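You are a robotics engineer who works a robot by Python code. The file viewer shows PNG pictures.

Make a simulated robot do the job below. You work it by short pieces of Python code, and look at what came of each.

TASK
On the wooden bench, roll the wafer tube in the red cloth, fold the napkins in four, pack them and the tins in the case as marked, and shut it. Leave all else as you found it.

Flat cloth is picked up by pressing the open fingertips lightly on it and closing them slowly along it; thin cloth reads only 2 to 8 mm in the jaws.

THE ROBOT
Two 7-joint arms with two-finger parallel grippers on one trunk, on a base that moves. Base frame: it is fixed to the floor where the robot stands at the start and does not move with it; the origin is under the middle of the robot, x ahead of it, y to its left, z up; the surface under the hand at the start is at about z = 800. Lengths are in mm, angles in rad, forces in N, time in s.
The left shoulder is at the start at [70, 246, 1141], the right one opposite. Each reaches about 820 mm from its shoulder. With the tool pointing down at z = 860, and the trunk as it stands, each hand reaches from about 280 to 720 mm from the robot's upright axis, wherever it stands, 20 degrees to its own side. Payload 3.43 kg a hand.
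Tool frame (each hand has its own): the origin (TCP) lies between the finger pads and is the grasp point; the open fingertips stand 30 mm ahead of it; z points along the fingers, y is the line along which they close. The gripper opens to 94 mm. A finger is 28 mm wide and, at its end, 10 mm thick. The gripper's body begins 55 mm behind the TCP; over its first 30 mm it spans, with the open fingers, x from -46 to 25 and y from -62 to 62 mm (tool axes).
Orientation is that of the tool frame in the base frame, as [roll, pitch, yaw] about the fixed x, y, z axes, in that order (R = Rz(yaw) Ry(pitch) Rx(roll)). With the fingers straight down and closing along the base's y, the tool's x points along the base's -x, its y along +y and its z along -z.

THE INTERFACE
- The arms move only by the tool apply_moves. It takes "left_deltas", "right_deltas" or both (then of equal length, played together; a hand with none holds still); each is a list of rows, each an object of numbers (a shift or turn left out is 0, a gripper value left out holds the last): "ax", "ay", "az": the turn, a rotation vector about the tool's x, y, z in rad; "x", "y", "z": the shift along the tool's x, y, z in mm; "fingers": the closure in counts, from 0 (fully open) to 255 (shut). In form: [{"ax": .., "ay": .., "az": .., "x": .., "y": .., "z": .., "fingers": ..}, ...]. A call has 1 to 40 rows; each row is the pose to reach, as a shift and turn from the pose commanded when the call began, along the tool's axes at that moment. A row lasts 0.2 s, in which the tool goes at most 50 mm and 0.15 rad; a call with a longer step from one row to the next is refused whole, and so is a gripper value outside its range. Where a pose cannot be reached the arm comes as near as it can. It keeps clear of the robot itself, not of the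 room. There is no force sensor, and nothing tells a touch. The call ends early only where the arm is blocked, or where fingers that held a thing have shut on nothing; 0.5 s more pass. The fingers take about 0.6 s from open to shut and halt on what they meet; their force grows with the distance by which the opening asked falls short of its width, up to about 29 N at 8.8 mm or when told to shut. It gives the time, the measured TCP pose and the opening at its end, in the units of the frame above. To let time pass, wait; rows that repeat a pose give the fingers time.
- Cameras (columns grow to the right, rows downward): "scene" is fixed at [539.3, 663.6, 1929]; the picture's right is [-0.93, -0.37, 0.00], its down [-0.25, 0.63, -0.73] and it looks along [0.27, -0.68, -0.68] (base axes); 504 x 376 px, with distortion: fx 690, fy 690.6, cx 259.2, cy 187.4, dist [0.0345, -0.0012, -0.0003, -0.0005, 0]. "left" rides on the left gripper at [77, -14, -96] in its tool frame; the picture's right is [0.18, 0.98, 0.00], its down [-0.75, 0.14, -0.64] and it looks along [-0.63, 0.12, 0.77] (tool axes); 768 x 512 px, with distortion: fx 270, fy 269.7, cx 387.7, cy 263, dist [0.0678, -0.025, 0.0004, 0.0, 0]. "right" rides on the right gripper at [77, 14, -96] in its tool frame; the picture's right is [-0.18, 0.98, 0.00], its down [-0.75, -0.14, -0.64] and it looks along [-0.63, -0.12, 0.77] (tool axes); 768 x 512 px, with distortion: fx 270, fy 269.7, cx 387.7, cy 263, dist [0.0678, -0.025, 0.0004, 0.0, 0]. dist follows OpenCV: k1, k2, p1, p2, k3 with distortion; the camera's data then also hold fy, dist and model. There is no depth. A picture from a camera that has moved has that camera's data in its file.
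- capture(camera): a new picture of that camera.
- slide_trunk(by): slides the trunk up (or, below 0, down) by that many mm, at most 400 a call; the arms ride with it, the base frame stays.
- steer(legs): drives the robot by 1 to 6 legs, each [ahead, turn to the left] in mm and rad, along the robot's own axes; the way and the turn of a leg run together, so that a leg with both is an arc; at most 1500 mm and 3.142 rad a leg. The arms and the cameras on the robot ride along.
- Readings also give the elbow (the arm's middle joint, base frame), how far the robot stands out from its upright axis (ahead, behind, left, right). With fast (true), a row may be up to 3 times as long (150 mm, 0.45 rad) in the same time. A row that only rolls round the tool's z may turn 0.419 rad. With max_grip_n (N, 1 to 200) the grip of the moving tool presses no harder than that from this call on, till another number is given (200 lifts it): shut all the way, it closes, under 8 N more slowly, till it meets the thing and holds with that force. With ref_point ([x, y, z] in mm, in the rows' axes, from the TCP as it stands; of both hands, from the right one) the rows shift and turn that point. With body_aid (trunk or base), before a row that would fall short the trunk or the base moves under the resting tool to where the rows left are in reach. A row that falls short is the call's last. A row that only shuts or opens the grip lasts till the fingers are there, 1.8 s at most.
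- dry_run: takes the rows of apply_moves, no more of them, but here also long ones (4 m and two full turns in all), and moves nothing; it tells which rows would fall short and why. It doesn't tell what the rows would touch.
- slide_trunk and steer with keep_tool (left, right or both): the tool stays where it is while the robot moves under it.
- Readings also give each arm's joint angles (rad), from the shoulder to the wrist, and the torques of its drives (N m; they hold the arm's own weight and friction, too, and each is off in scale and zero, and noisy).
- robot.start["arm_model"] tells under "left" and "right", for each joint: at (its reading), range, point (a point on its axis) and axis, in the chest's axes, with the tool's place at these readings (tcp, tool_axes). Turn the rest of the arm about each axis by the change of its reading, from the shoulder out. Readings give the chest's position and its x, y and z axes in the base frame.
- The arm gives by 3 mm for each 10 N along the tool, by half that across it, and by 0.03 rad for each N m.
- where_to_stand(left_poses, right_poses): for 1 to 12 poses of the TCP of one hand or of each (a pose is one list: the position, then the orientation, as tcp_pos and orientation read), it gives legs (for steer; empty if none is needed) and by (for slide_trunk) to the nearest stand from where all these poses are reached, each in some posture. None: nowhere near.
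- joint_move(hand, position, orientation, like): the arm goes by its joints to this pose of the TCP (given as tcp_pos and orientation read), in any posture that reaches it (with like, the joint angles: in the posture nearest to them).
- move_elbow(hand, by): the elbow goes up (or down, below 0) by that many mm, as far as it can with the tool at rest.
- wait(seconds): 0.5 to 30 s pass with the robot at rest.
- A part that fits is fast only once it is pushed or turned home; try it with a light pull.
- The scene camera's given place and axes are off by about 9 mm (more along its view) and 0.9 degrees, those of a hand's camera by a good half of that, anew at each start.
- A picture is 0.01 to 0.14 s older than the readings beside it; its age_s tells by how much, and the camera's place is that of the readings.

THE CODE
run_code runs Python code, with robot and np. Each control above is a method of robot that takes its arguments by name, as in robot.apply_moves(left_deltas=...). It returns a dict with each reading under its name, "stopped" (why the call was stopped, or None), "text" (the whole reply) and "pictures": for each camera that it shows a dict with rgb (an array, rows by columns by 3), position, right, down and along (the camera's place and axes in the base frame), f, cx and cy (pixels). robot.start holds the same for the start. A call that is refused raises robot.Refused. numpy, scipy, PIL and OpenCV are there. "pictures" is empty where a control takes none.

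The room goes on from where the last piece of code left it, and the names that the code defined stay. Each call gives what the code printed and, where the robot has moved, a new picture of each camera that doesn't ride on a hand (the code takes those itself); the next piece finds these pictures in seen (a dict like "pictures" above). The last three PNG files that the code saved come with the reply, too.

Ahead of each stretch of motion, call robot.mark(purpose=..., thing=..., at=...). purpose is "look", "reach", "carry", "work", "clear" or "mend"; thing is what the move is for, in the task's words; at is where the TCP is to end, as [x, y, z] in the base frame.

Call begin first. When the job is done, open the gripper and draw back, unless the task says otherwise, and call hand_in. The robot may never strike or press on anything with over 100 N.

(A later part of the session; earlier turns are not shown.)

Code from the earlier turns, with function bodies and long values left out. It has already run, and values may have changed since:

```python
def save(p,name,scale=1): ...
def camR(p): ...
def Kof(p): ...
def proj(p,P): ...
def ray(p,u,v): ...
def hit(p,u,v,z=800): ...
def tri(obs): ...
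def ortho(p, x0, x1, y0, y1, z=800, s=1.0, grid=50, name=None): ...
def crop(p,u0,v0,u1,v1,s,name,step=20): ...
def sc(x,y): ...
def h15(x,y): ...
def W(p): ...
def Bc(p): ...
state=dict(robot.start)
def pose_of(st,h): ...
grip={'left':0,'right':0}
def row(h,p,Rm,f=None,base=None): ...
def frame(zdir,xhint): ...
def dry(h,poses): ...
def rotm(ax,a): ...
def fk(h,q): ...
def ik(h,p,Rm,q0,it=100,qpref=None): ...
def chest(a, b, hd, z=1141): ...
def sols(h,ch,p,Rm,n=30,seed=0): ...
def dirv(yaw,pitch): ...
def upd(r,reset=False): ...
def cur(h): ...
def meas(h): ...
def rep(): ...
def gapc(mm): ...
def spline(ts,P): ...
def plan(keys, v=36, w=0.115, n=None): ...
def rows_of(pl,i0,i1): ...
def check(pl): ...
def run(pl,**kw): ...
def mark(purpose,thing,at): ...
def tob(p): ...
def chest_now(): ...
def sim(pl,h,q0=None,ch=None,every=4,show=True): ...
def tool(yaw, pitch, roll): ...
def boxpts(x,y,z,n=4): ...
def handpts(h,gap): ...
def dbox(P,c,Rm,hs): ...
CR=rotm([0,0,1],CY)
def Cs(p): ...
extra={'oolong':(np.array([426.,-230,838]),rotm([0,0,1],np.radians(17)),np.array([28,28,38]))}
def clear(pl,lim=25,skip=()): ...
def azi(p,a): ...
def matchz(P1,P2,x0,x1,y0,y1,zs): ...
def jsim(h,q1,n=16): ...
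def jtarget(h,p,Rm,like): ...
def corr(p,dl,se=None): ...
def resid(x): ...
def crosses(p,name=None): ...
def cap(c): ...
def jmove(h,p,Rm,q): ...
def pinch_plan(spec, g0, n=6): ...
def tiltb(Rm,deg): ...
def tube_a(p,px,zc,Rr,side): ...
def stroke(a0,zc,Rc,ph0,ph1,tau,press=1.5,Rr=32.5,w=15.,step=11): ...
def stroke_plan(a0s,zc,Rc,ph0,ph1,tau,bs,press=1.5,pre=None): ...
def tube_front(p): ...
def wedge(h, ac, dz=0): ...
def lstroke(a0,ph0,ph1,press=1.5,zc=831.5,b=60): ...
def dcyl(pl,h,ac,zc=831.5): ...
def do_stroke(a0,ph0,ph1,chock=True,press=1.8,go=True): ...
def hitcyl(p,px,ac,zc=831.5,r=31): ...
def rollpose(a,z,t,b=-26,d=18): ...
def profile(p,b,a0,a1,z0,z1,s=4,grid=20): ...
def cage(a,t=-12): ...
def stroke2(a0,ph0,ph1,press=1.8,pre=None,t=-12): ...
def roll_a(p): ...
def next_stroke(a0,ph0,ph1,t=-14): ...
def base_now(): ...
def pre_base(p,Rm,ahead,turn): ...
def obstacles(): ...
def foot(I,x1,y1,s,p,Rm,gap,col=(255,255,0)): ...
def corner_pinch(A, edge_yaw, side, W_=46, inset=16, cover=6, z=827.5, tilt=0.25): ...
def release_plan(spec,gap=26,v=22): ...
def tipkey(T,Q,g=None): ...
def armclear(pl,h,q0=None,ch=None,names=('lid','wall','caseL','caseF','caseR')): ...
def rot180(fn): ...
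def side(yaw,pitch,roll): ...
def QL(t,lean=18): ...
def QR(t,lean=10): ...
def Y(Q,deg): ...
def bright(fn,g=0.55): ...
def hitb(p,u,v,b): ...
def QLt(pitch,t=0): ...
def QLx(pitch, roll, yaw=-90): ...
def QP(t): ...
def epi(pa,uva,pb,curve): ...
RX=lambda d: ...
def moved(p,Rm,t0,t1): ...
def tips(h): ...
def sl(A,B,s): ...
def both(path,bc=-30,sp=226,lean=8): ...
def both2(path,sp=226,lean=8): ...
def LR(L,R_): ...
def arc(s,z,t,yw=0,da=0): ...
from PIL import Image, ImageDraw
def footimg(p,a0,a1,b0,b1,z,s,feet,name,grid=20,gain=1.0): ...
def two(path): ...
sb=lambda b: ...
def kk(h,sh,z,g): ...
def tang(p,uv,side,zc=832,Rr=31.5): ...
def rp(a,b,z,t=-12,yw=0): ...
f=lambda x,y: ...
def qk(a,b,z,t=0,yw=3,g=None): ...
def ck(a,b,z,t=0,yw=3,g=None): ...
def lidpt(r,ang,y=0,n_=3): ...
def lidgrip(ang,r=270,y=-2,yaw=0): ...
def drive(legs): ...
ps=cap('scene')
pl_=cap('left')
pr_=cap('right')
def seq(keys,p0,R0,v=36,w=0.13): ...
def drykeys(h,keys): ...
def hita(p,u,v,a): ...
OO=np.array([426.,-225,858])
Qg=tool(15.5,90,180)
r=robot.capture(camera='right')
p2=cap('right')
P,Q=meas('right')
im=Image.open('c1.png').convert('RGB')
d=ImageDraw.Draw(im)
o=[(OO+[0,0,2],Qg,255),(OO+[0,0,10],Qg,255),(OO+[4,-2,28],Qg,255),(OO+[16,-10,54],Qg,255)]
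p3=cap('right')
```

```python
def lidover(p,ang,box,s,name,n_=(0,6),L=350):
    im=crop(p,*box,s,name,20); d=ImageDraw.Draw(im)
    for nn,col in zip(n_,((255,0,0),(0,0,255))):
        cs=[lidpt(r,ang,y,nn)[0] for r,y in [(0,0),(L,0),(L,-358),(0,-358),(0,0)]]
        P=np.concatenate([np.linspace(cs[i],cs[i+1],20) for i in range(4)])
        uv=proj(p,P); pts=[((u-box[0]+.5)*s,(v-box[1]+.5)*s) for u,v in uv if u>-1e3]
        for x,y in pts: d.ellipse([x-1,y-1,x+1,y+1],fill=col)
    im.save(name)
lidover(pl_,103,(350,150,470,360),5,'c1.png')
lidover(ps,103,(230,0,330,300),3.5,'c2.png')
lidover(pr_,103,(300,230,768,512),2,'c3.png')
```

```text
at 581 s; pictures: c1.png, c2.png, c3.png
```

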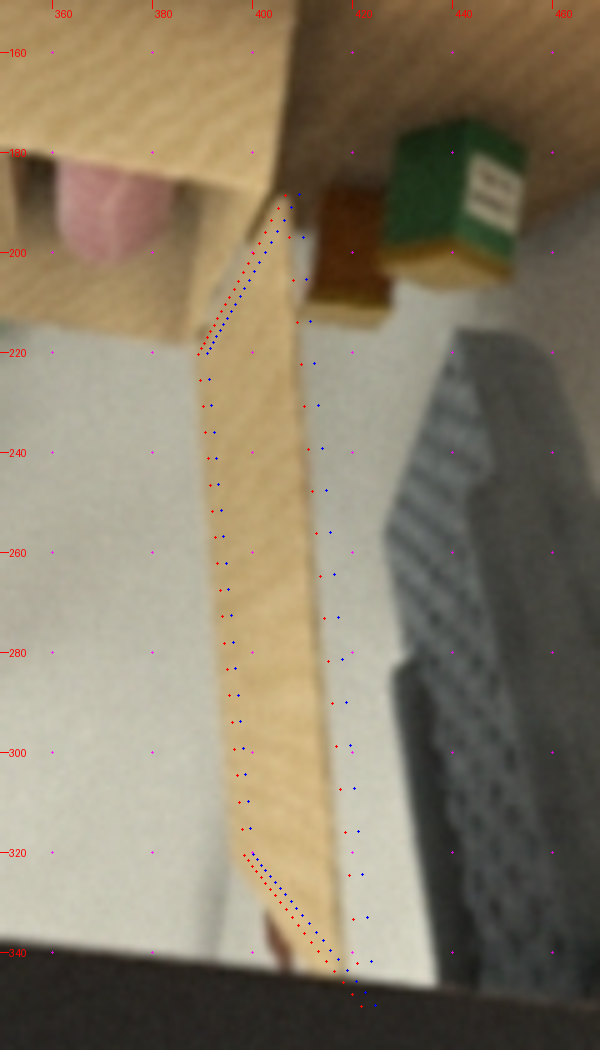

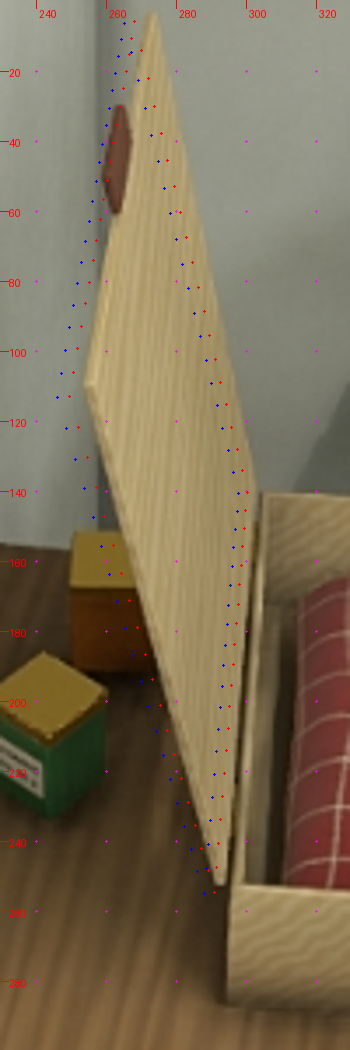

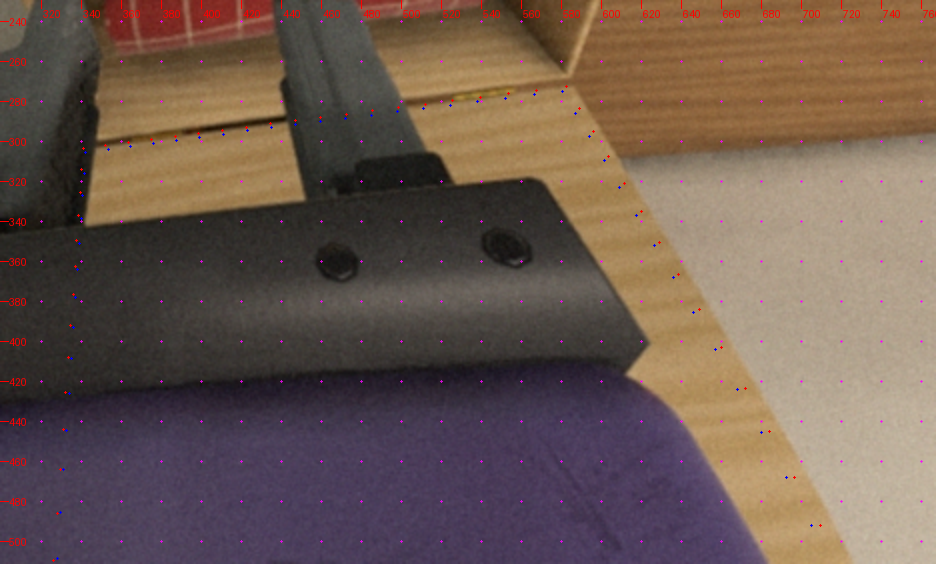

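```python
lid_ang=101.5; extra.pop('oolong',None)
Qp=tool(3.4,90,180)
PL,QL=lidgrip(101.5); PLpre=PL-QL[:,2]*95
pL,RL=cur('left')
S1=Cs([42,-282,64.5]); S1a=Cs([57,-281,145])
kR=[((500,-300,975),tool(12,90,180),None),((553,-480,988),tool(8,90,180),None),((495,-635,975),Qp,None),(S1a,Qp,None)]
kL=[(pL+(PLpre-pL)*s+np.array([12*np.sin(np.pi*s),20*np.sin(np.pi*s),0]),sl(RL,QL,min(1,s*1.05)),None) for s in (0.2,0.55,0.88,1)]
pl=plan({'right':kR,'left':kL},v=[32,38,36,22],w=0.12)
ok=check(pl); r=clear(pl,40); armclear(pl,'left',names=('lid','wall','switch','chest')); armclear(pl,'right')
def held(pl,h,Rrel,off,half=(30.5,30.5,38.5),skip=(),lim=30):
    res={}; pts=boxpts((-half[0],half[0]),(-half[1],half[1]),(-half[2],half[2]),4)@Rrel.T+off
    for i,(p,Rm,f) in enumerate(pl[h]):
        for k,b in obstacles().items():
            if k in skip: continue
            d=dbox(p+pts@Rm.T,*b).min()
            if d<res.get(k,(lim,0))[0]: res[k]=(round(float(d),1),i)
    print('held',res); return res
held(pl,'right',np.eye(3),np.array([0,0,19.5]))
print(PL.round(),PLpre.round())
```

```text
17 rows: every row is in reach
clear {('right', 'cam', 'chest'): (16.8, 1), ('right', 'fing', 'caseF'): (38.5, 16), 'hands': (247, 3)}
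arm left {} q end [ 1.29  0.49  1.74  1.3   0.02 -0.84 -1.2 ]
arm right {} q end [ 2.04  2.25  0.82  2.33 -1.46 -1.84  0.72]
held {'caseL': (20.9, 5), 'caseF': (20.3, 16)}
[ 802. -378. 1170.] [ 797. -283. 1170.]
at 581 s; pictures: scene
```

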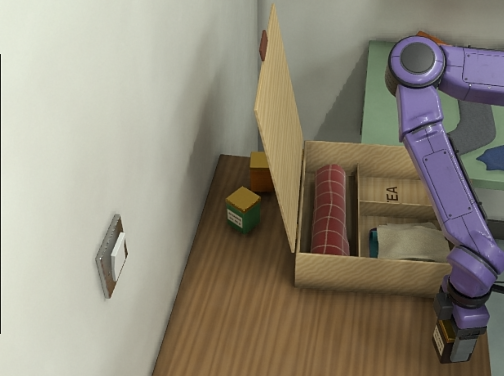

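```python
run(pl,max_grip_n=15); rep()
pr1=cap('right'); pl1=cap('left'); save(pr1,'r.png',1); save(pl1,'l.png',1)
footimg(pr1,380,560,-780,-580,903,4,[(S1,Qp,72)],'o1.png',10,1.3)
```

```text
left p [ 797.7 -282.1 1169.2] cmd [ 797.3 -282.7 1170. ] z [ 0.05 -1.   -0.  ] x [-0.2  -0.01 -0.98] gap 50.4 q [ 1.29  0.49  1.74  1.3   0.02 -0.84 -1.21] elb [ 533.  125. 1190.]
right p [ 466. -674.  945.] cmd [ 465.6 -674.6  945. ] z [ 0. -0. -1.] x [-1.   -0.06 -0.  ] gap 61.2 q [ 1.99  2.22  0.85  2.34 -1.46 -1.78  0.72] elb [ 136. -721. 1177.]
t 585.2 base [ 202. -231.] -0.1 chest [ 203. -232. 1260.] stopped None
at 585 s; pictures: scene, r.png, l.png, o1.png
```

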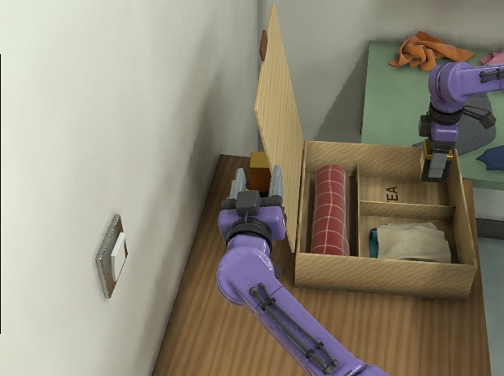

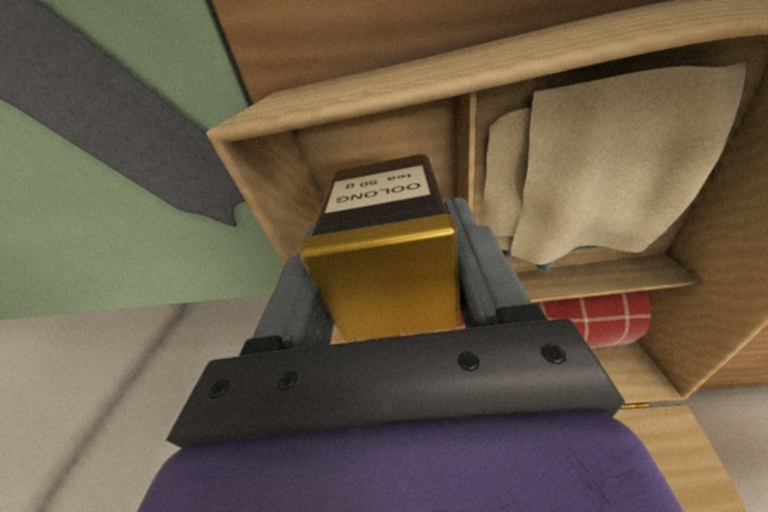

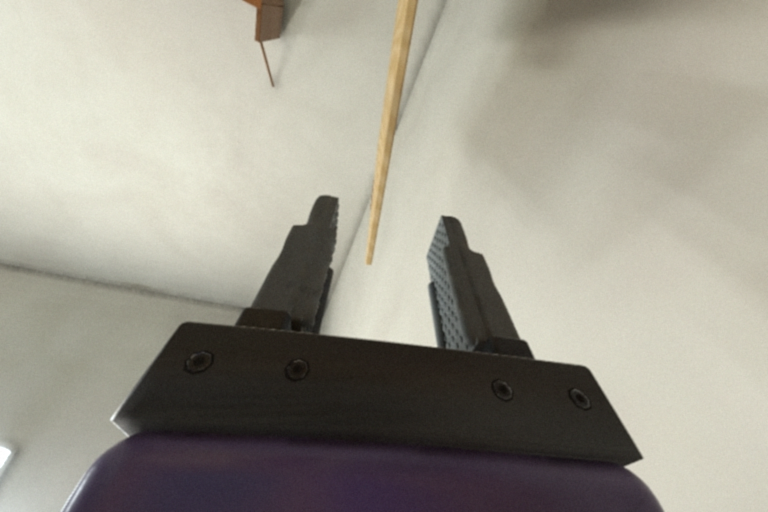

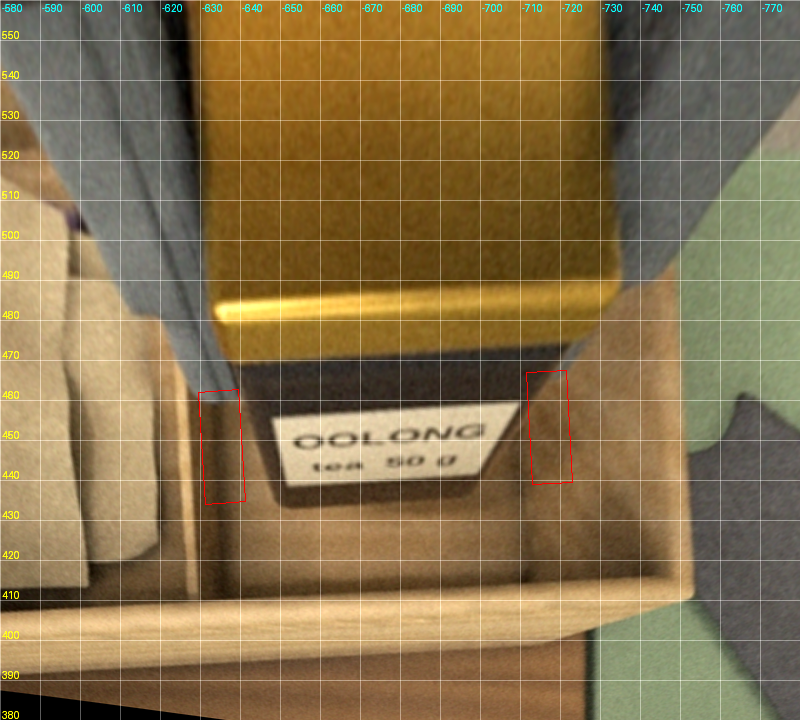

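```python
lidover(pl1,101.5,(330,0,460,290),4,'c1.png')
def plane_hit(p,u,v,P0,n):
    d=ray(p,u,v); return p['position']+d*((P0-p['position'])@n)/(d@n)
print(pl1['position'].round(1))
```

```text
[ 765.  -188.9 1096.4]
at 585 s; pictures: c1.png
```

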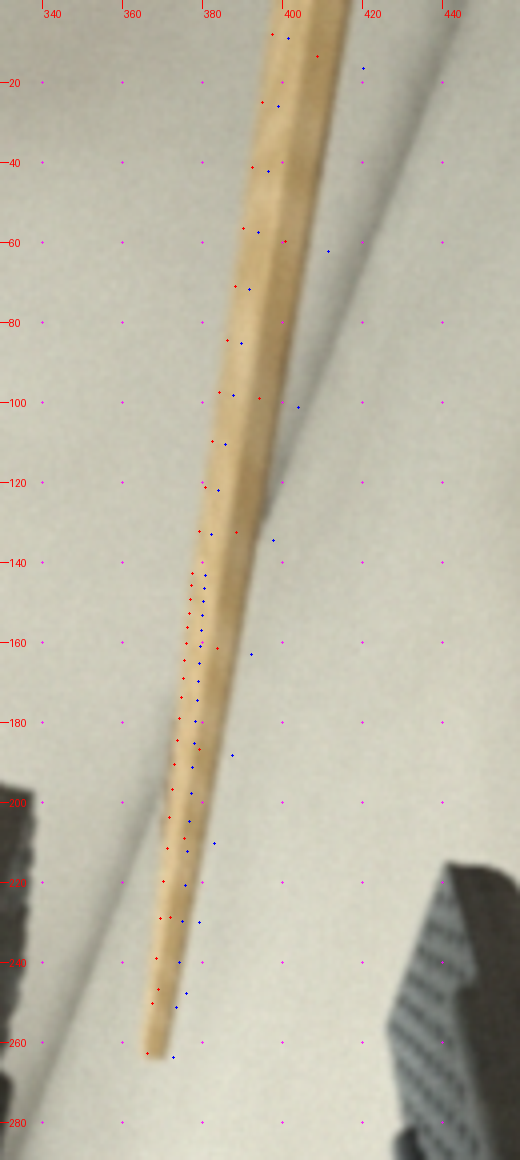

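```python
def lidpt(r,ang,y=0,n_=3):
    a=np.radians(ang); u=np.array([-np.cos(a),0,np.sin(a)]); n=np.array([np.sin(a),0,np.cos(a)])
    return Cs(np.array([350,y,103])+u*r+n*n_),CR@u,CR@n
PL,QL=lidgrip(101.5)
S1=Cs([41,-282,64.5]); print(S1,PL)
kR=[(S1+[6,0,45],Qp,None),(S1+[0,0,12],Qp,None),(S1,Qp,None)]
kL=[(PL-QL[:,2]*50,QL,40),(PL-QL[:,2]*14,QL,32),(PL,QL,28)]
pl=plan({'right':kR,'left':kL},v=[24,19,8],w=0.12)
ok=check(pl); r=clear(pl,20); held(pl,'right',np.eye(3),np.array([0,0,19.5]))
if ok:
    run(pl); rep()
    pr2=cap('right'); pl2_=cap('left'); save(pr2,'r.png',1); save(pl2_,'l.png',1)
```

```text
[ 449.7  -676.47  864.5 ] [ 800.32 -377.71 1166.98]
6 rows: every row is in reach
clear {('right', 'body', 'caseR'): (17.4, 5), ('right', 'body', 'caseF'): (18.2, 5), ('left', 'fing', 'lid'): (9.6, 5), 'hands': (379, 5)}
held {'caseF': (4.3, 5), 'div2': (28.3, 5), 'bench': (6.5, 5)}
left p [ 801.1 -377.2 1165.6] cmd [ 800.3 -377.7 1167. ] z [ 0.05 -1.   -0.  ] x [-0.2  -0.01 -0.98] gap 27.4 q [ 1.31  0.22  1.71  1.09 -0.01 -0.77 -1.24] elb [ 554.   49. 1189.]
right p [ 449.9 -675.9  864.8] cmd [ 449.7 -676.5  864.5] z [ 0. -0. -1.] x [-1.   -0.06  0.  ] gap 61.2 q [ 2.05  2.26  0.58  2.21 -1.73 -1.56  0.59] elb [ 132. -712. 1159.]
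t 587.2 base [ 202. -231.] -0.1 chest [ 203. -232. 1259.] stopped None
at 587 s; pictures: scene, r.png, l.png
```

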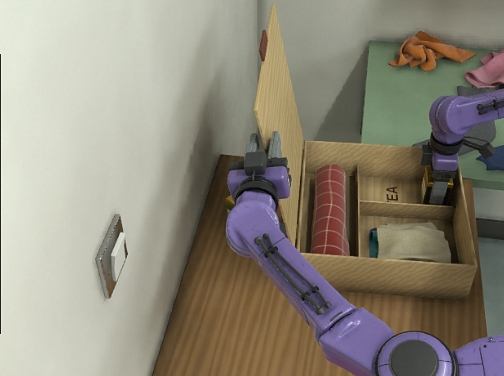

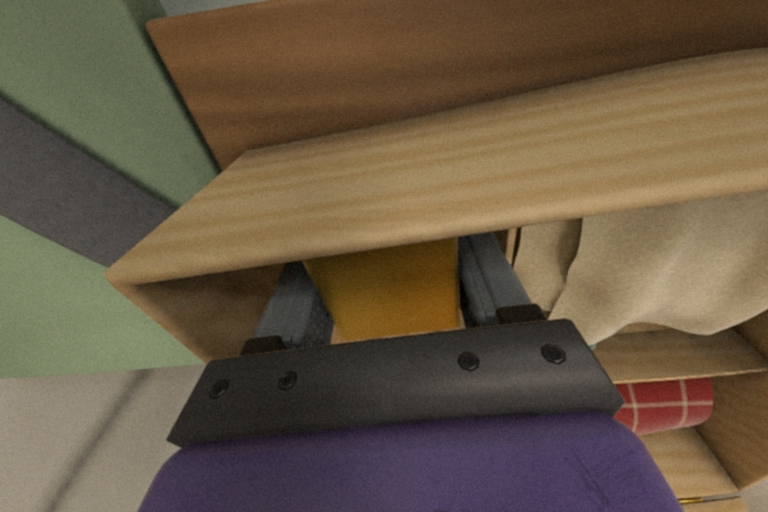

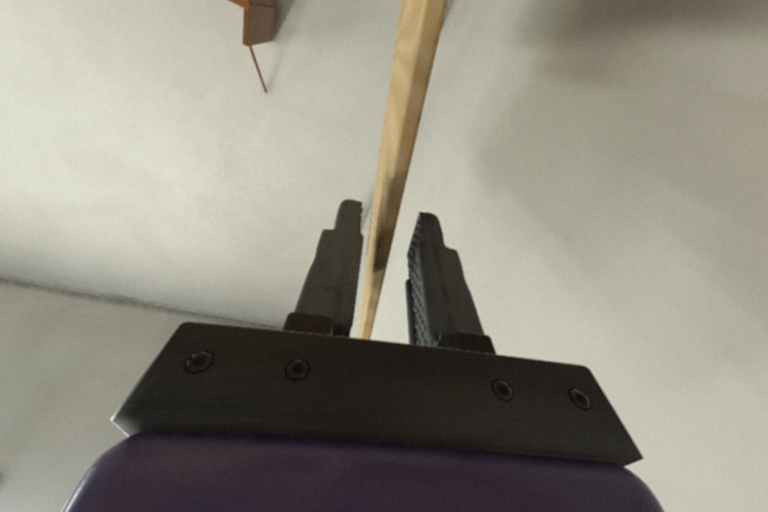

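```python
def lidrows(angs,g=13,**kw): return [(*lidgrip(a,**kw),gapc(g)) for a in angs]
def ease(a0,a1,n):
    s=np.arange(1,n+1)/n; return a0+(a1-a0)*(s*0.35+0.65*(3*s*s-2*s**3))
def dyn(o,angs,h='right',tin=None,q0=None,ch=None,lim=60):
    global lid_ang
    keep=lid_ang; res={}; c,C=ch or chest_now(); q=np.array(state[h+'_joint angles'] if q0 is None else q0)
    for i,((p,Rm,f),a) in enumerate(zip(o,angs)):
        lid_ang=a; O=obstacles(); O['tab']=(lidpt(358,a,-179)[0],O['lid'][1],np.array([16,35,6]))
        q,e1,e2,pts=ik(h,C.T@(p-c),C.T@Rm,q,it=30); P=pts@C.T+c
        parts={k:(p+v@Rm.T,0) for k,v in handpts(h,max(94-f/255*94,61 if tin is not None else 0)).items()}
        parts['arm']=(np.concatenate([np.linspace(P[k],P[k+1],10) for k in (1,2,3,4)]),55)
        if tin is not None: parts['tin']=(p+(boxpts((-30.5,30.5),(-30.5,30.5),(-38.5,38.5),4)@tin[0].T+tin[1])@Rm.T,0)
        for pn,(X,rad) in parts.items():
            for k,b in O.items():
                if pn=='arm' and k=='chest': continue
                d=dbox(X,*b).min()-rad
                if d<res.get((pn,k),(lim,0))[0]: res[(pn,k)]=(round(float(d)),i)
        if e1>2 or e2>.02: res[('ik','err')]=(round(e1),i)
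    lid_ang=keep; print('dyn',res,'q',q.round(2)); return res
def tinbox(c,yaw,z0=800): return (np.array([c[0],c[1],z0+38.5]),rotm([0,0,1],np.radians(yaw)),np.array([30.5,30.5,38.5]))
extra['green']=tinbox((872,-544),57); extra['orange']=tinbox((848,-678),13)
lidover(pl2_,101.5,(330,120,460,350),4,'c1.png')
grip_keep=dict(grip); grip['right']=gapc(74)
kR=[(S1+[2,0,50],Qp,74),(S1+[10,-12,100],tool(190,90,0),76),((505,-780,1010),tool(220,90,0),80),((600,-845,1035),tool(255,90,0),84)]
oR=plan({'right':kR},v=[25,30,36,36],w=0.14)['right']; grip.update(grip_keep)
n=len(oR); angs=np.r_[[101.5]*(n-7),ease(101.5,78,7)]
plA={'right':oR,'left':lidrows(angs)}
check(plA); dyn(oR,angs,lim=40); print(n)
```

```text
14 rows: every row is in reach
dyn {('fing', 'caseR'): (17, 1), ('fing', 'caseF'): (21, 0), ('fing', 'div2'): (12, 0), ('body', 'caseR'): (28, 0), ('body', 'caseF'): (29, 0)} q [ 2.25  1.7   0.88  1.53 -1.05 -1.88 -0.85]
14
at 587 s; pictures: scene, c1.png
```

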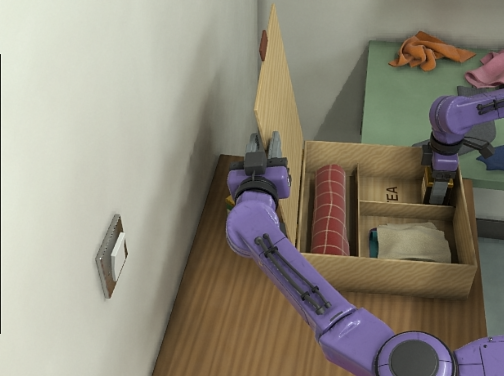

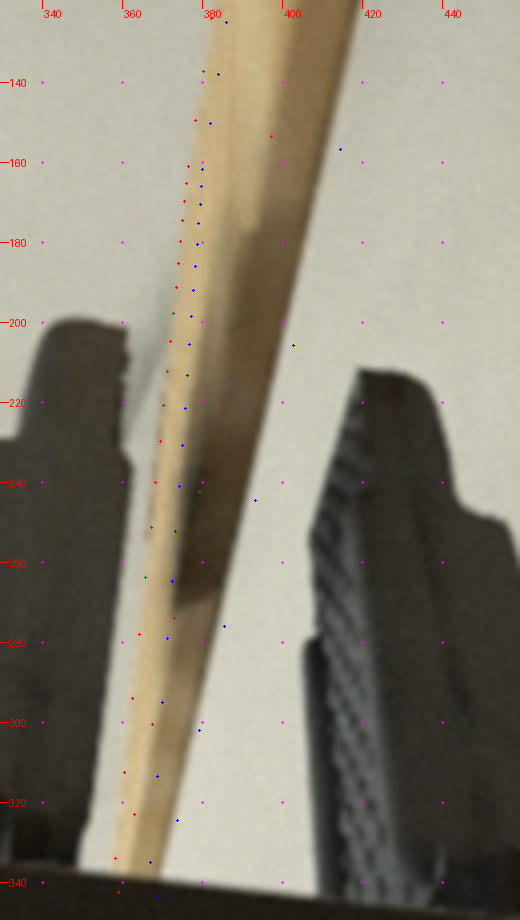

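```python
mark('clear','Oolong tea tin',(600,-845,1035))
pre={'right':[(S1,Qp,gapc(74))]*3,'left':[(PL,QL,gapc(g)) for g in (20,13,13)]}
plA2={h:pre[h]+plA[h] for h in plA}
run(plA2); rep()
pr3=cap('right'); pl3=cap('left'); save(pr3,'r.png',1); save(pl3,'l.png',1); ps3=cap('scene'); save(ps3,'s.png',2)
```

```text
left p [ 690.5 -382.5 1167. ] cmd [ 690.5 -383.5 1167.7] z [ 0.06 -1.    0.  ] x [ 0.2   0.01 -0.98] gap 13.5 q [ 1.22  0.44  1.71  1.66 -0.28 -0.36 -1.62] elb [ 533.  110. 1170.]
right p [ 600.6 -845.3 1035.4] cmd [ 600. -845. 1035.] z [-0.01  0.   -1.  ] x [-0.26 -0.97  0.  ] gap 83.2 q [ 2.23  1.69  0.89  1.52 -1.04 -1.88 -0.85] elb [ 275. -769. 1238.]
t 591.8 base [ 202. -231.] -0.1 chest [ 203. -232. 1259.] stopped None
at 592 s; pictures: scene, r.png, l.png, s.png
```

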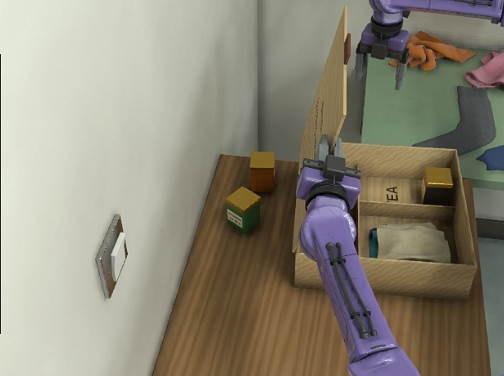

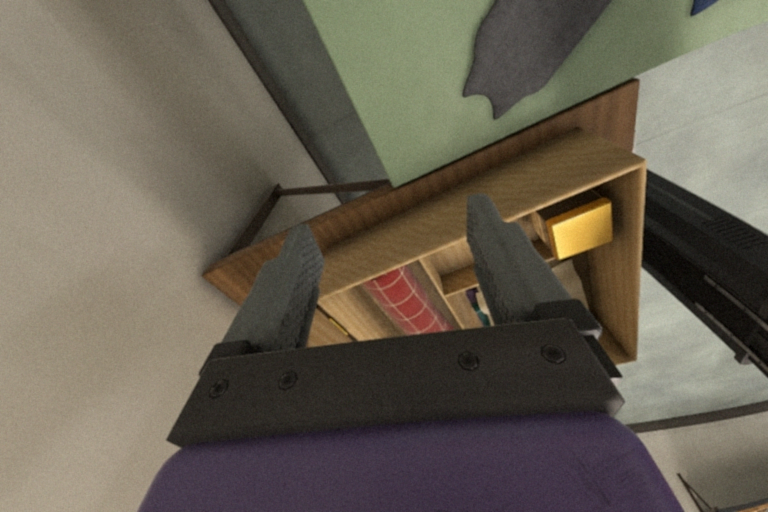

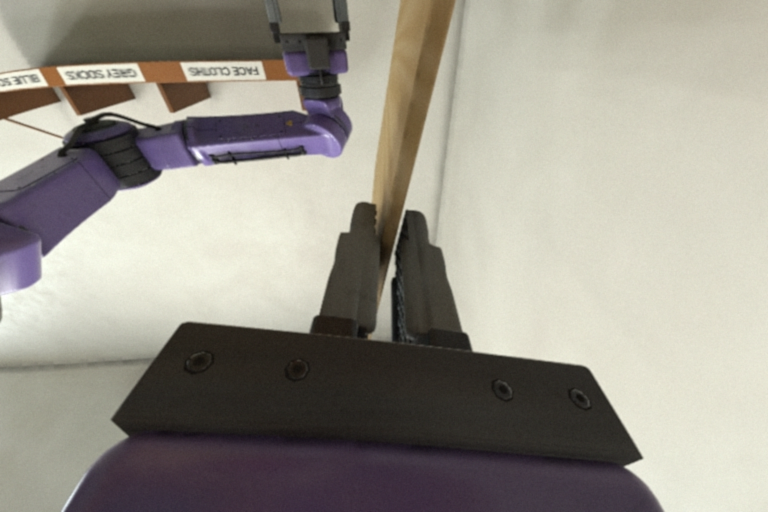

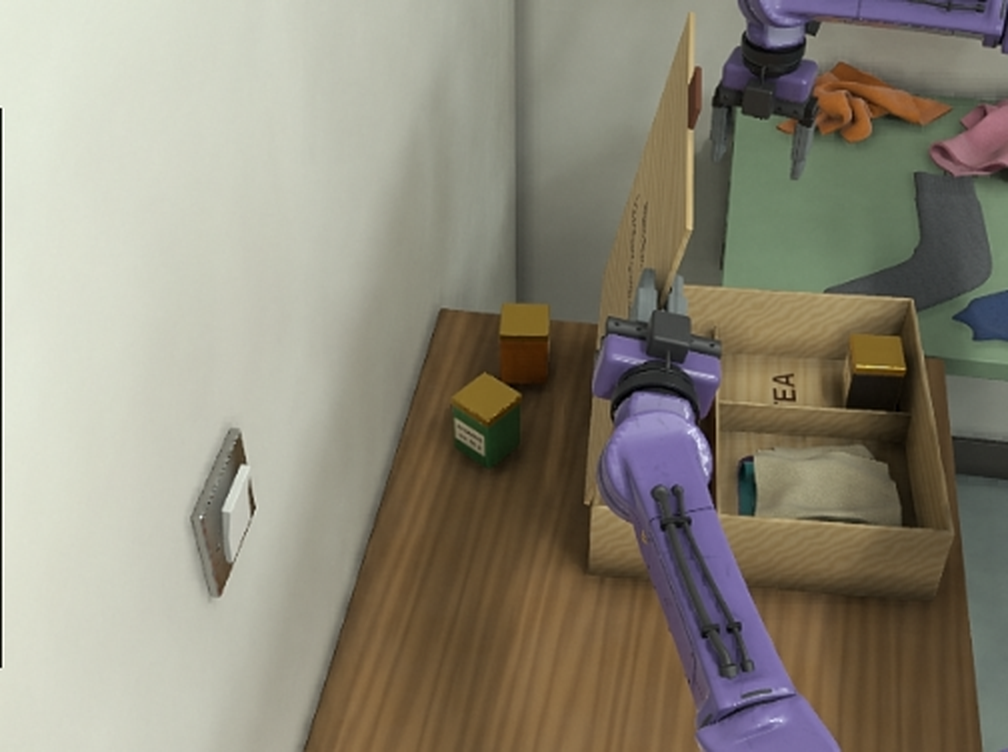

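```python
extra['oolong']=tinbox(S1,3.4,806)
for yw in (0,-15,15):
    angs=ease(78,25,12)
    oL=[(*lidgrip(a,yaw=yw*(i+1)/12),gapc(13)) for i,a in enumerate(angs)]
    print('yaw',yw, oL[-1][1][:,2].round(2)); check({'left':oL}); sim({'left':oL},'left',every=2)
```

```text
yaw 0 [ 0.05 -1.    0.  ]
12 rows: every row is in reach
0 [ 680. -384. 1165.] [ 1.21  0.44  1.71  1.7  -0.31 -0.34 -1.66] [ 531.  111. 1168.] 0.0 0.0
2 [ 645. -386. 1154.] [ 1.17  0.48  1.7   1.82 -0.41 -0.24 -1.78] [ 524.  121. 1157.] 0.0 0.0
4 [ 601. -388. 1132.] [ 1.09  0.5   1.66  1.94 -0.57 -0.12 -1.95] [ 512.  128. 1139.] 0.0 0.0
6 [ 557. -390. 1098.] [ 0.98  0.51  1.63  2.02 -0.75 -0.03 -2.14] [ 495.  131. 1112.] 0.0 0.0
8 [ 525. -392. 1060.] [ 0.82  0.51  1.63  2.03 -0.92 -0.02 -2.32] [ 470.  130. 1079.] 0.0 0.0
10 [ 505. -393. 1029.] [ 0.65  0.5   1.68  2.01 -1.04 -0.07 -2.46] [ 438.  127. 1048.] 0.0 0.0
11 [ 501. -393. 1020.] [ 0.59  0.49  1.71  2.   -1.07 -0.1  -2.5 ] [ 426.  125. 1038.] 0.0 0.0
yaw -15 [-0.18 -0.98  0.11]
12 rows: every row is in reach
0 [ 680. -384. 1165.] [ 1.18  0.44  1.74  1.69 -0.3  -0.36 -1.68] [ 529.  110. 1160.] 0.0 0.0
2 [ 645. -386. 1154.] [ 1.07  0.45  1.78  1.79 -0.39 -0.32 -1.84] [ 515.  115. 1133.] 0.0 0.0
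4 [ 601. -388. 1132.] [ 0.91  0.46  1.82  1.88 -0.5  -0.31 -2.04] [ 492.  118. 1099.] 0.0 0.0
6 [ 557. -390. 1098.] [ 0.73  0.46  1.85  1.92 -0.62 -0.36 -2.26] [ 462.  116. 1063.] 0.0 0.0
8 [ 525. -392. 1060.] [ 0.57  0.44  1.88  1.9  -0.69 -0.47 -2.47] [ 430.  111. 1034.] 0.0 0.0
10 [ 505. -393. 1029.] [ 0.47  0.41  1.91  1.85 -0.7  -0.59 -2.63] [ 408.  104. 1017.] 0.0 0.0
11 [ 501. -393. 1020.] [ 0.45  0.4   1.92  1.82 -0.69 -0.64 -2.67] [ 403.  100. 1013.] 0.0 0.0
yaw 15 [ 0.28 -0.95 -0.11]
12 rows: every row is in reach
0 [ 680. -384. 1165.] [ 1.25  0.45  1.68  1.7  -0.31 -0.32 -1.64] [ 534.  113. 1176.] 0.0 0.0
2 [ 645. -386. 1154.] [ 1.29  0.49  1.6   1.84 -0.43 -0.16 -1.72] [ 532.  124. 1185.] 0.0 0.0
4 [ 601. -388. 1132.] [ 1.33  0.51  1.47  2.   -0.59  0.07 -1.86] [ 532.  129. 1194.] 0.0 0.0
6 [ 557. -390. 1098.] [ 1.37  0.48  1.31  2.1  -0.75  0.33 -2.06] [ 536.  122. 1197.] 0.0 0.0
8 [ 525. -392. 1060.] [ 1.34  0.42  1.18  2.14 -0.89  0.56 -2.3 ] [ 538.  107. 1185.] 0.0 0.0
10 [ 505. -393. 1029.] [ 1.28  0.37  1.11  2.13 -0.99  0.73 -2.49] [ 537.   94. 1165.] 0.0 0.0
11 [ 501. -393. 1020.] [ 1.25  0.35  1.09  2.12 -1.01  0.78 -2.56] [ 536.   89. 1159.] 0.0 0.0
at 592 s; pictures: scene
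```

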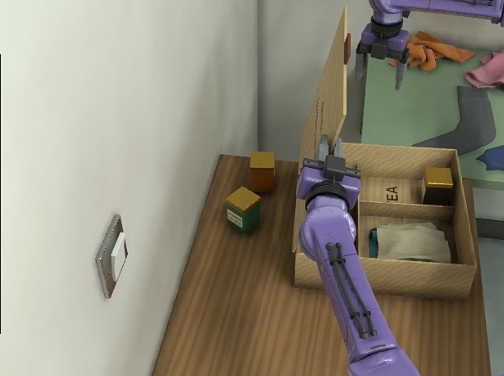

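```python
def lidyaw(a): return float(np.interp(a,[25,78],[-8,0]))
def lidrows(angs,g=13,**kw): return [(*lidgrip(a,yaw=lidyaw(a),**kw),gapc(g)) for a in angs]
OR=np.array([848,-678,858.]); Qo=tool(-77,70,0)
kR=[((640,-860,1035),tool(260,90,0),86),((745,-815,1020),tool(272,80,0),88),((825,-715,985),tool(281,72,0),88),(OR+[0,0,88],Qo,88)]
oR=plan({'right':kR},v=[30,34,34,24],w=0.12,n=[7,0,0,0])['right']; n=len(oR)
angs=np.r_[ease(78,25,12),[25]*(n-12)]
plB={'right':oR,'left':lidrows(angs)}
check(plB); dyn(oR,angs,lim=70); lid_ang=25; clear(plB,20,skip=('lid',))
oD=oR+[(OR+[0,0,z],Qo,gapc(80)) for z in (60,30,0)]
check({'right':oD}); dyn(oD,np.r_[angs,[25]*3],lim=40)
```

```text
18 rows: every row is in reach
dyn {('arm', 'lid'): (51, 4), ('body', 'lid'): (58, 3), ('fing', 'lid'): (28, 16), ('fing', 'caseR'): (45, 16), ('fing', 'caseB'): (35, 16), ('fing', 'orange'): (38, 17), ('fing', 'wall'): (66, 17), ('body', 'wall'): (66, 17)} q [ 1.65  0.59  0.81  0.85 -1.04 -1.29 -1.16]
clear {'hands': (322, 17)}
21 rows: every row is in reach
dyn {('fing', 'lid'): (24, 20), ('fing', 'caseB'): (28, 20), ('fing', 'orange'): (9, 19), ('body', 'caseB'): (16, 20), ('body', 'lid'): (11, 20), ('fing', 'bench'): (25, 20), ('body', 'green'): (28, 20), ('body', 'orange'): (27, 20)} q [ 1.38  0.44  0.86  0.51 -1.01 -1.17 -1.3 ]
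at 592 s; pictures: scene
```

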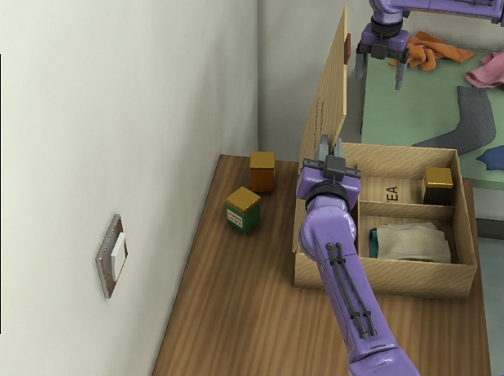

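```python
mark('reach','orange tea tin',OR)
ok=run(plB); rep()
pr4=cap('right'); pl4=cap('left'); save(pr4,'r.png',1); save(pl4,'l.png',1)
footimg(pr4,740,940,-760,-560,877,4,[(OR+Qo[:,2]*30,Qo,88)],'o1.png',10,1.3)
```

```text
left p [ 500.4 -392.4 1018.3] cmd [ 500.5 -393.4 1019.8] z [-0.08 -1.    0.06] x [ 0.9  -0.1  -0.42] gap 13.9 q [ 0.46  0.44  1.87  1.9  -0.83 -0.43 -2.65] elb [ 402.  114. 1017.]
right p [ 848.3 -677.5  945.6] cmd [ 848. -678.  946.] z [ 0.08 -0.33 -0.94] x [ 0.21 -0.92  0.34] gap 89.2 q [ 1.66  0.58  0.8   0.85 -1.03 -1.28 -1.16] elb [ 527. -619. 1260.]
t 595.9 base [ 202. -231.] -0.1 chest [ 203. -232. 1259.] stopped None
at 596 s; pictures: scene, r.png, l.png, o1.png
```

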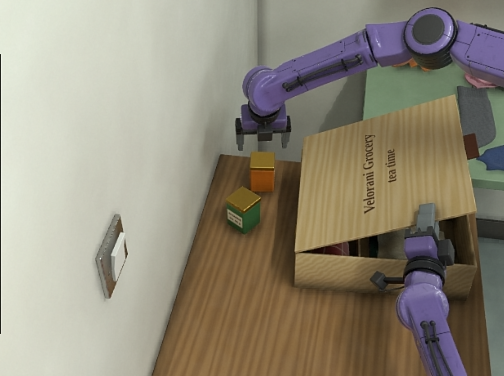

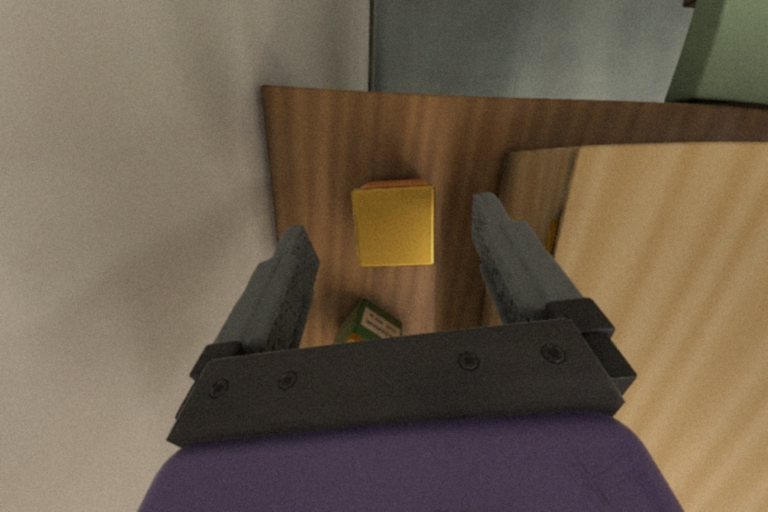

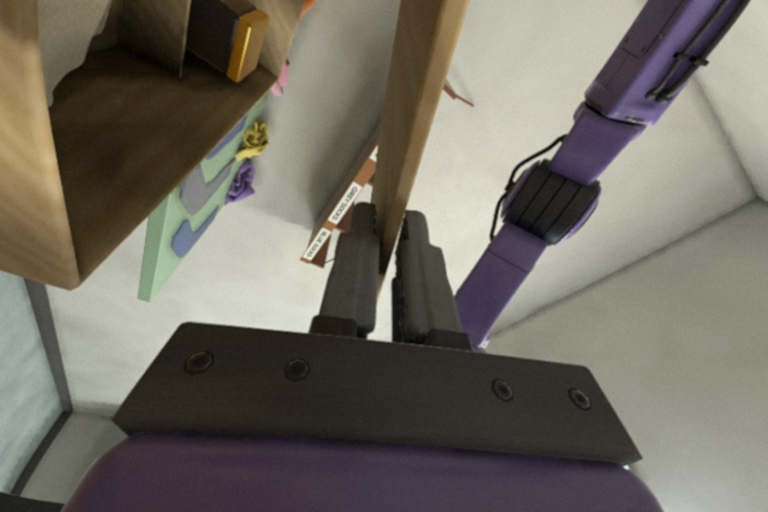

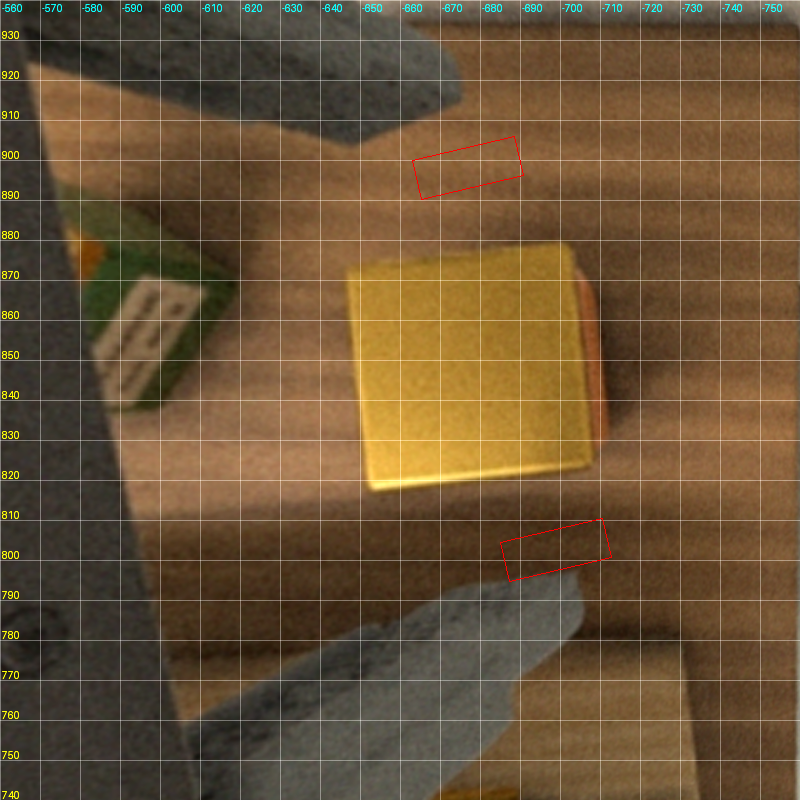

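```python
OR=np.array([848.3,-676,859.]); Qo=tool(-84,70,0); extra['orange']=tinbox((848.5,-677.6),6)
oD=plan({'right':[(OR+[0,0,45],Qo,84),(OR,Qo,76)]},v=[24,16])['right']
ok=check({'right':oD}); r=dyn(oD,[25]*len(oD),lim=30)
if ok and min(v[0] for v in r.values())>4:
    if run({'right':oD}):
        run({'right':[(OR,Qo,255)]},max_grip_n=15)
    rep(); pr5=cap('right'); save(pr5,'r.png',1)
```

```text
5 rows: every row is in reach
dyn {('fing', 'lid'): (27, 0), ('fing', 'orange'): (7, 4), ('body', 'caseB'): (24, 4), ('body', 'lid'): (19, 3), ('fing', 'bench'): (26, 4), ('body', 'orange'): (28, 4)} q [ 1.32  0.36  0.87  0.34 -0.92 -1.25 -1.24]
left p [ 500.4 -392.5 1018.2] cmd [ 500.5 -393.4 1019.8] z [-0.08 -1.    0.06] x [ 0.9  -0.1  -0.42] gap 13.8 q [ 0.46  0.44  1.87  1.9  -0.83 -0.43 -2.65] elb [ 403.  112. 1017.]
right p [ 848.2 -676.1  858.5] cmd [ 848.3 -676.   859. ] z [ 0.03 -0.34 -0.94] x [ 0.1  -0.94  0.34] gap 61.2 q [ 1.32  0.35  0.84  0.34 -0.89 -1.25 -1.25] elb [ 538. -557. 1171.]
t 598.4 base [ 202. -231.] -0.1 chest [ 203. -232. 1259.] stopped None
at 598 s; pictures: scene, r.png
```

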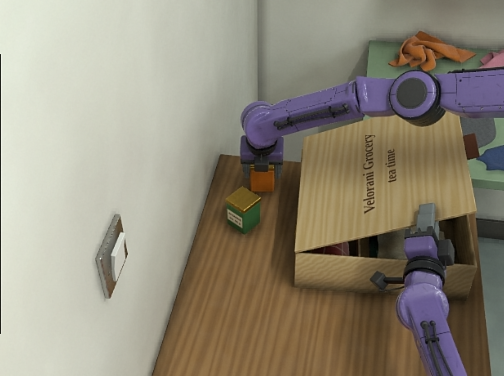

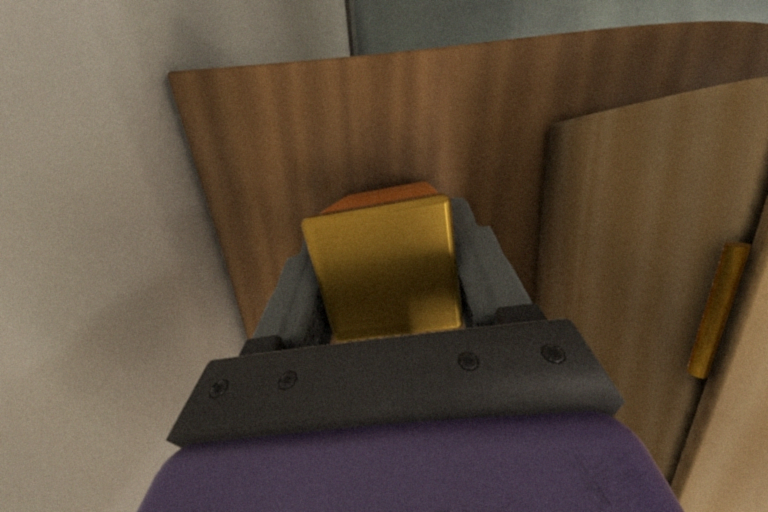

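```python
def tinrel(c,yaw,z0=800):
    p,Q=cur('right'); b=tinbox(c,yaw,z0); return (Q.T@b[1],Q.T@(b[0]-p))
TR=tinrel((848.5,-677.6),6); extra.pop('orange',None)
Qs=tool(3.4,70,0)
def tcp_for(cs,TRr): return Cs([cs[0],cs[1],6.5+38.5])-Qs@TRr[1]
S3=tcp_for((181,-280),TR); print(S3.round(1))
kR=[(OR+[0,-3,60],Qo,None),((815,-740,1005),tool(-78,70,0),None),((700,-860,1020),tool(-62,70,0),None),((590,-850,1005),tool(-42,70,0),None),((560,-750,992),tool(-15,70,0),None),(S3+[-14,-4,105],Qs,None)]
oR=plan({'right':kR},v=[24,34,38,30,30,26],w=0.12,n=[0,0,0,5,4,0])['right']; n=len(oR)
for i,(p,Q,f) in enumerate(oR): print(i,p.round(),end='; ')
i0=8; angs=np.r_[[25]*i0,ease(25,80,12),[80]*(n-i0-12)]
plC={'right':oR,'left':lidrows(angs)}
print(); check(plC); dyn(oR,angs,tin=TR,lim=60); clear(plC,1,skip=('lid',))
oD=oR+[(S3+[-7,0,60],Qs,255),(S3+[0,0,30],Qs,255),(S3,Qs,255)]
check({'right':oD}); dyn(oD,np.r_[angs,[80]*3],tin=TR,lim=30)
```

```text
[ 587.8 -667.3  865.5]
0 [ 848. -677.  874.]; 1 [ 848. -678.  896.]; 2 [ 848. -679.  919.]; 3 [ 845. -686.  943.]; 4 [ 838. -701.  970.]; 5 [ 827. -720.  992.]; 6 [ 815. -740. 1005.]; 7 [ 799. -764. 1010.]; 8 [ 777. -796. 1014.]; 9 [ 751. -827. 1017.]; 10 [ 724. -850. 1019.]; 11 [ 700. -860. 1020.]; 12 [ 676. -860. 1019.]; 13 [ 650. -858. 1016.]; 14 [ 626. -856. 1013.]; 15 [ 605. -853. 1009.]; 16 [ 590. -850. 1005.]; 17 [ 579. -836. 1002.]; 18 [ 570. -809.  999.]; 19 [ 563. -777.  996.]; 20 [ 560. -750.  992.]; 21 [ 562. -726.  987.]; 22 [ 566. -702.  980.]; 23 [ 571. -682.  974.]; 24 [ 574. -671.  970.]; 
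25 rows: every row is in reach
dyn {('fing', 'caseR'): (41, 23), ('fing', 'caseB'): (41, 0), ('fing', 'lid'): (37, 0), ('fing', 'bench'): (41, 0), ('body', 'caseR'): (58, 0), ('body', 'caseB'): (25, 0), ('body', 'lid'): (16, 14), ('body', 'green'): (41, 0), ('tin', 'caseB'): (43, 5), ('tin', 'lid'): (35, 7), ('tin', 'bench'): (15, 0), ('tin', 'green'): (59, 0), ('tin', 'caseR'): (17, 22), ('arm', 'lid'): (4, 13), ('tin', 'rollc'): (59, 24)} q [ 2.27  2.15  0.7   2.24 -1.64 -1.5  -2.51]
clear {'hands': (248, 24)}
28 rows: every row is in reach
dyn {('body', 'caseB'): (25, 0), ('body', 'lid'): (16, 14), ('tin', 'bench'): (6, 27), ('arm', 'lid'): (4, 13), ('tin', 'caseR'): (17, 22), ('tin', 'div1'): (5, 26), ('fing', 'caseR'): (25, 26), ('fing', 'div1'): (14, 27), ('fing', 'div2'): (15, 27), ('body', 'caseR'): (10, 27), ('tin', 'div2'): (26, 26), ('tin', 'rollc'): (28, 26)} q [ 2.44  2.08  0.27  2.03 -1.91 -1.17 -2.57]
at 598 s; pictures: scene
```

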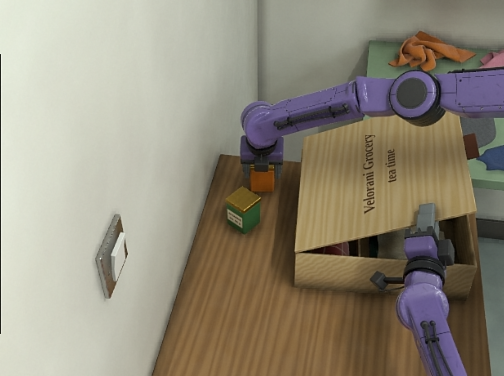

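```python
kR=[(OR+[0,-3,60],Qo,None),((812,-755,1005),tool(-78,70,0),None),((690,-895,1020),tool(-62,70,0),None),((575,-880,1005),tool(-42,70,0),None),((552,-760,997),tool(-15,70,0),None),(S3+[-14,-4,108],Qs,None)]
oR=plan({'right':kR},v=[24,34,38,30,30,26],w=0.12,n=[0,0,0,5,5,0])['right']; n=len(oR)
for i0 in (8,9,10):
    angs=np.r_[[25]*i0,ease(25,80,12),[80]*(n-i0-12)]
    dyn(oR,angs,tin=TR,lim=45)
i0=9; angs=np.r_[[25]*i0,ease(25,80,12),[80]*(n-i0-12)]
plC={'right':oR,'left':lidrows(angs)}; check(plC)
```

```text
dyn {('fing', 'caseB'): (41, 0), ('fing', 'lid'): (37, 0), ('fing', 'bench'): (41, 0), ('body', 'caseB'): (25, 0), ('body', 'lid'): (19, 0), ('body', 'green'): (41, 0), ('tin', 'bench'): (15, 0), ('tin', 'caseB'): (41, 5), ('tin', 'lid'): (33, 5), ('tin', 'caseR'): (22, 23), ('arm', 'lid'): (32, 13), ('fing', 'caseR'): (44, 24)} q [ 2.25  2.14  0.72  2.25 -1.63 -1.5  -2.51]
dyn {('fing', 'caseB'): (41, 0), ('fing', 'lid'): (37, 0), ('fing', 'bench'): (41, 0), ('body', 'caseB'): (25, 0), ('body', 'lid'): (19, 0), ('body', 'green'): (41, 0), ('tin', 'bench'): (15, 0), ('tin', 'caseB'): (41, 5), ('tin', 'lid'): (33, 5), ('tin', 'caseR'): (22, 23), ('arm', 'lid'): (34, 14), ('fing', 'caseR'): (44, 24)} q [ 2.25  2.14  0.72  2.25 -1.63 -1.5  -2.51]
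dyn {('fing', 'caseB'): (41, 0), ('fing', 'lid'): (37, 0), ('fing', 'bench'): (41, 0), ('body', 'caseB'): (25, 0), ('body', 'lid'): (19, 0), ('body', 'green'): (41, 0), ('tin', 'bench'): (15, 0), ('tin', 'caseB'): (41, 5), ('tin', 'lid'): (33, 5), ('tin', 'caseR'): (22, 23), ('arm', 'lid'): (33, 14), ('fing', 'caseR'): (44, 24)} q [ 2.25  2.14  0.72  2.25 -1.63 -1.5  -2.51]
26 rows: every row is in reach
at 598 s; pictures: scene
```

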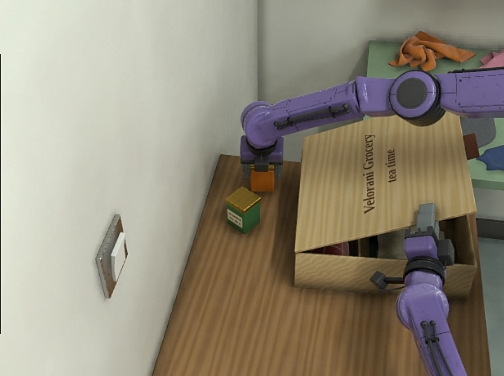

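```python
mark('carry','orange tea tin',S3)
ok=run(plC,max_grip_n=15); rep(); lid_ang=80
pr6=cap('right'); pl6=cap('left'); save(pr6,'r.png',1); save(pl6,'l.png',1)
footimg(pr6,480,680,-770,-570,848,4,[(S3+Qs[:,2]*30,Qs,72)],'o1.png',10,1.5)
```

```text
left p [ 700.1 -381.8 1168.7] cmd [ 699.8 -383.  1169.4] z [ 0.05 -1.   -0.  ] x [ 0.17  0.01 -0.99] gap 13.5 q [ 1.23  0.42  1.72  1.62 -0.26 -0.4  -1.58] elb [ 536.  106. 1171.]
right p [ 574.4 -671.4  973. ] cmd [ 573.8 -671.3  973.5] z [ 0.34  0.02 -0.94] x [0.94 0.05 0.34] gap 61.2 q [ 2.15  2.08  0.78  2.24 -1.62 -1.43 -2.49] elb [ 182. -741. 1173.]
t 604.1 base [ 202. -231.] -0.1 chest [ 203. -232. 1258.] stopped None
at 604 s; pictures: scene, r.png, l.png, o1.png
```

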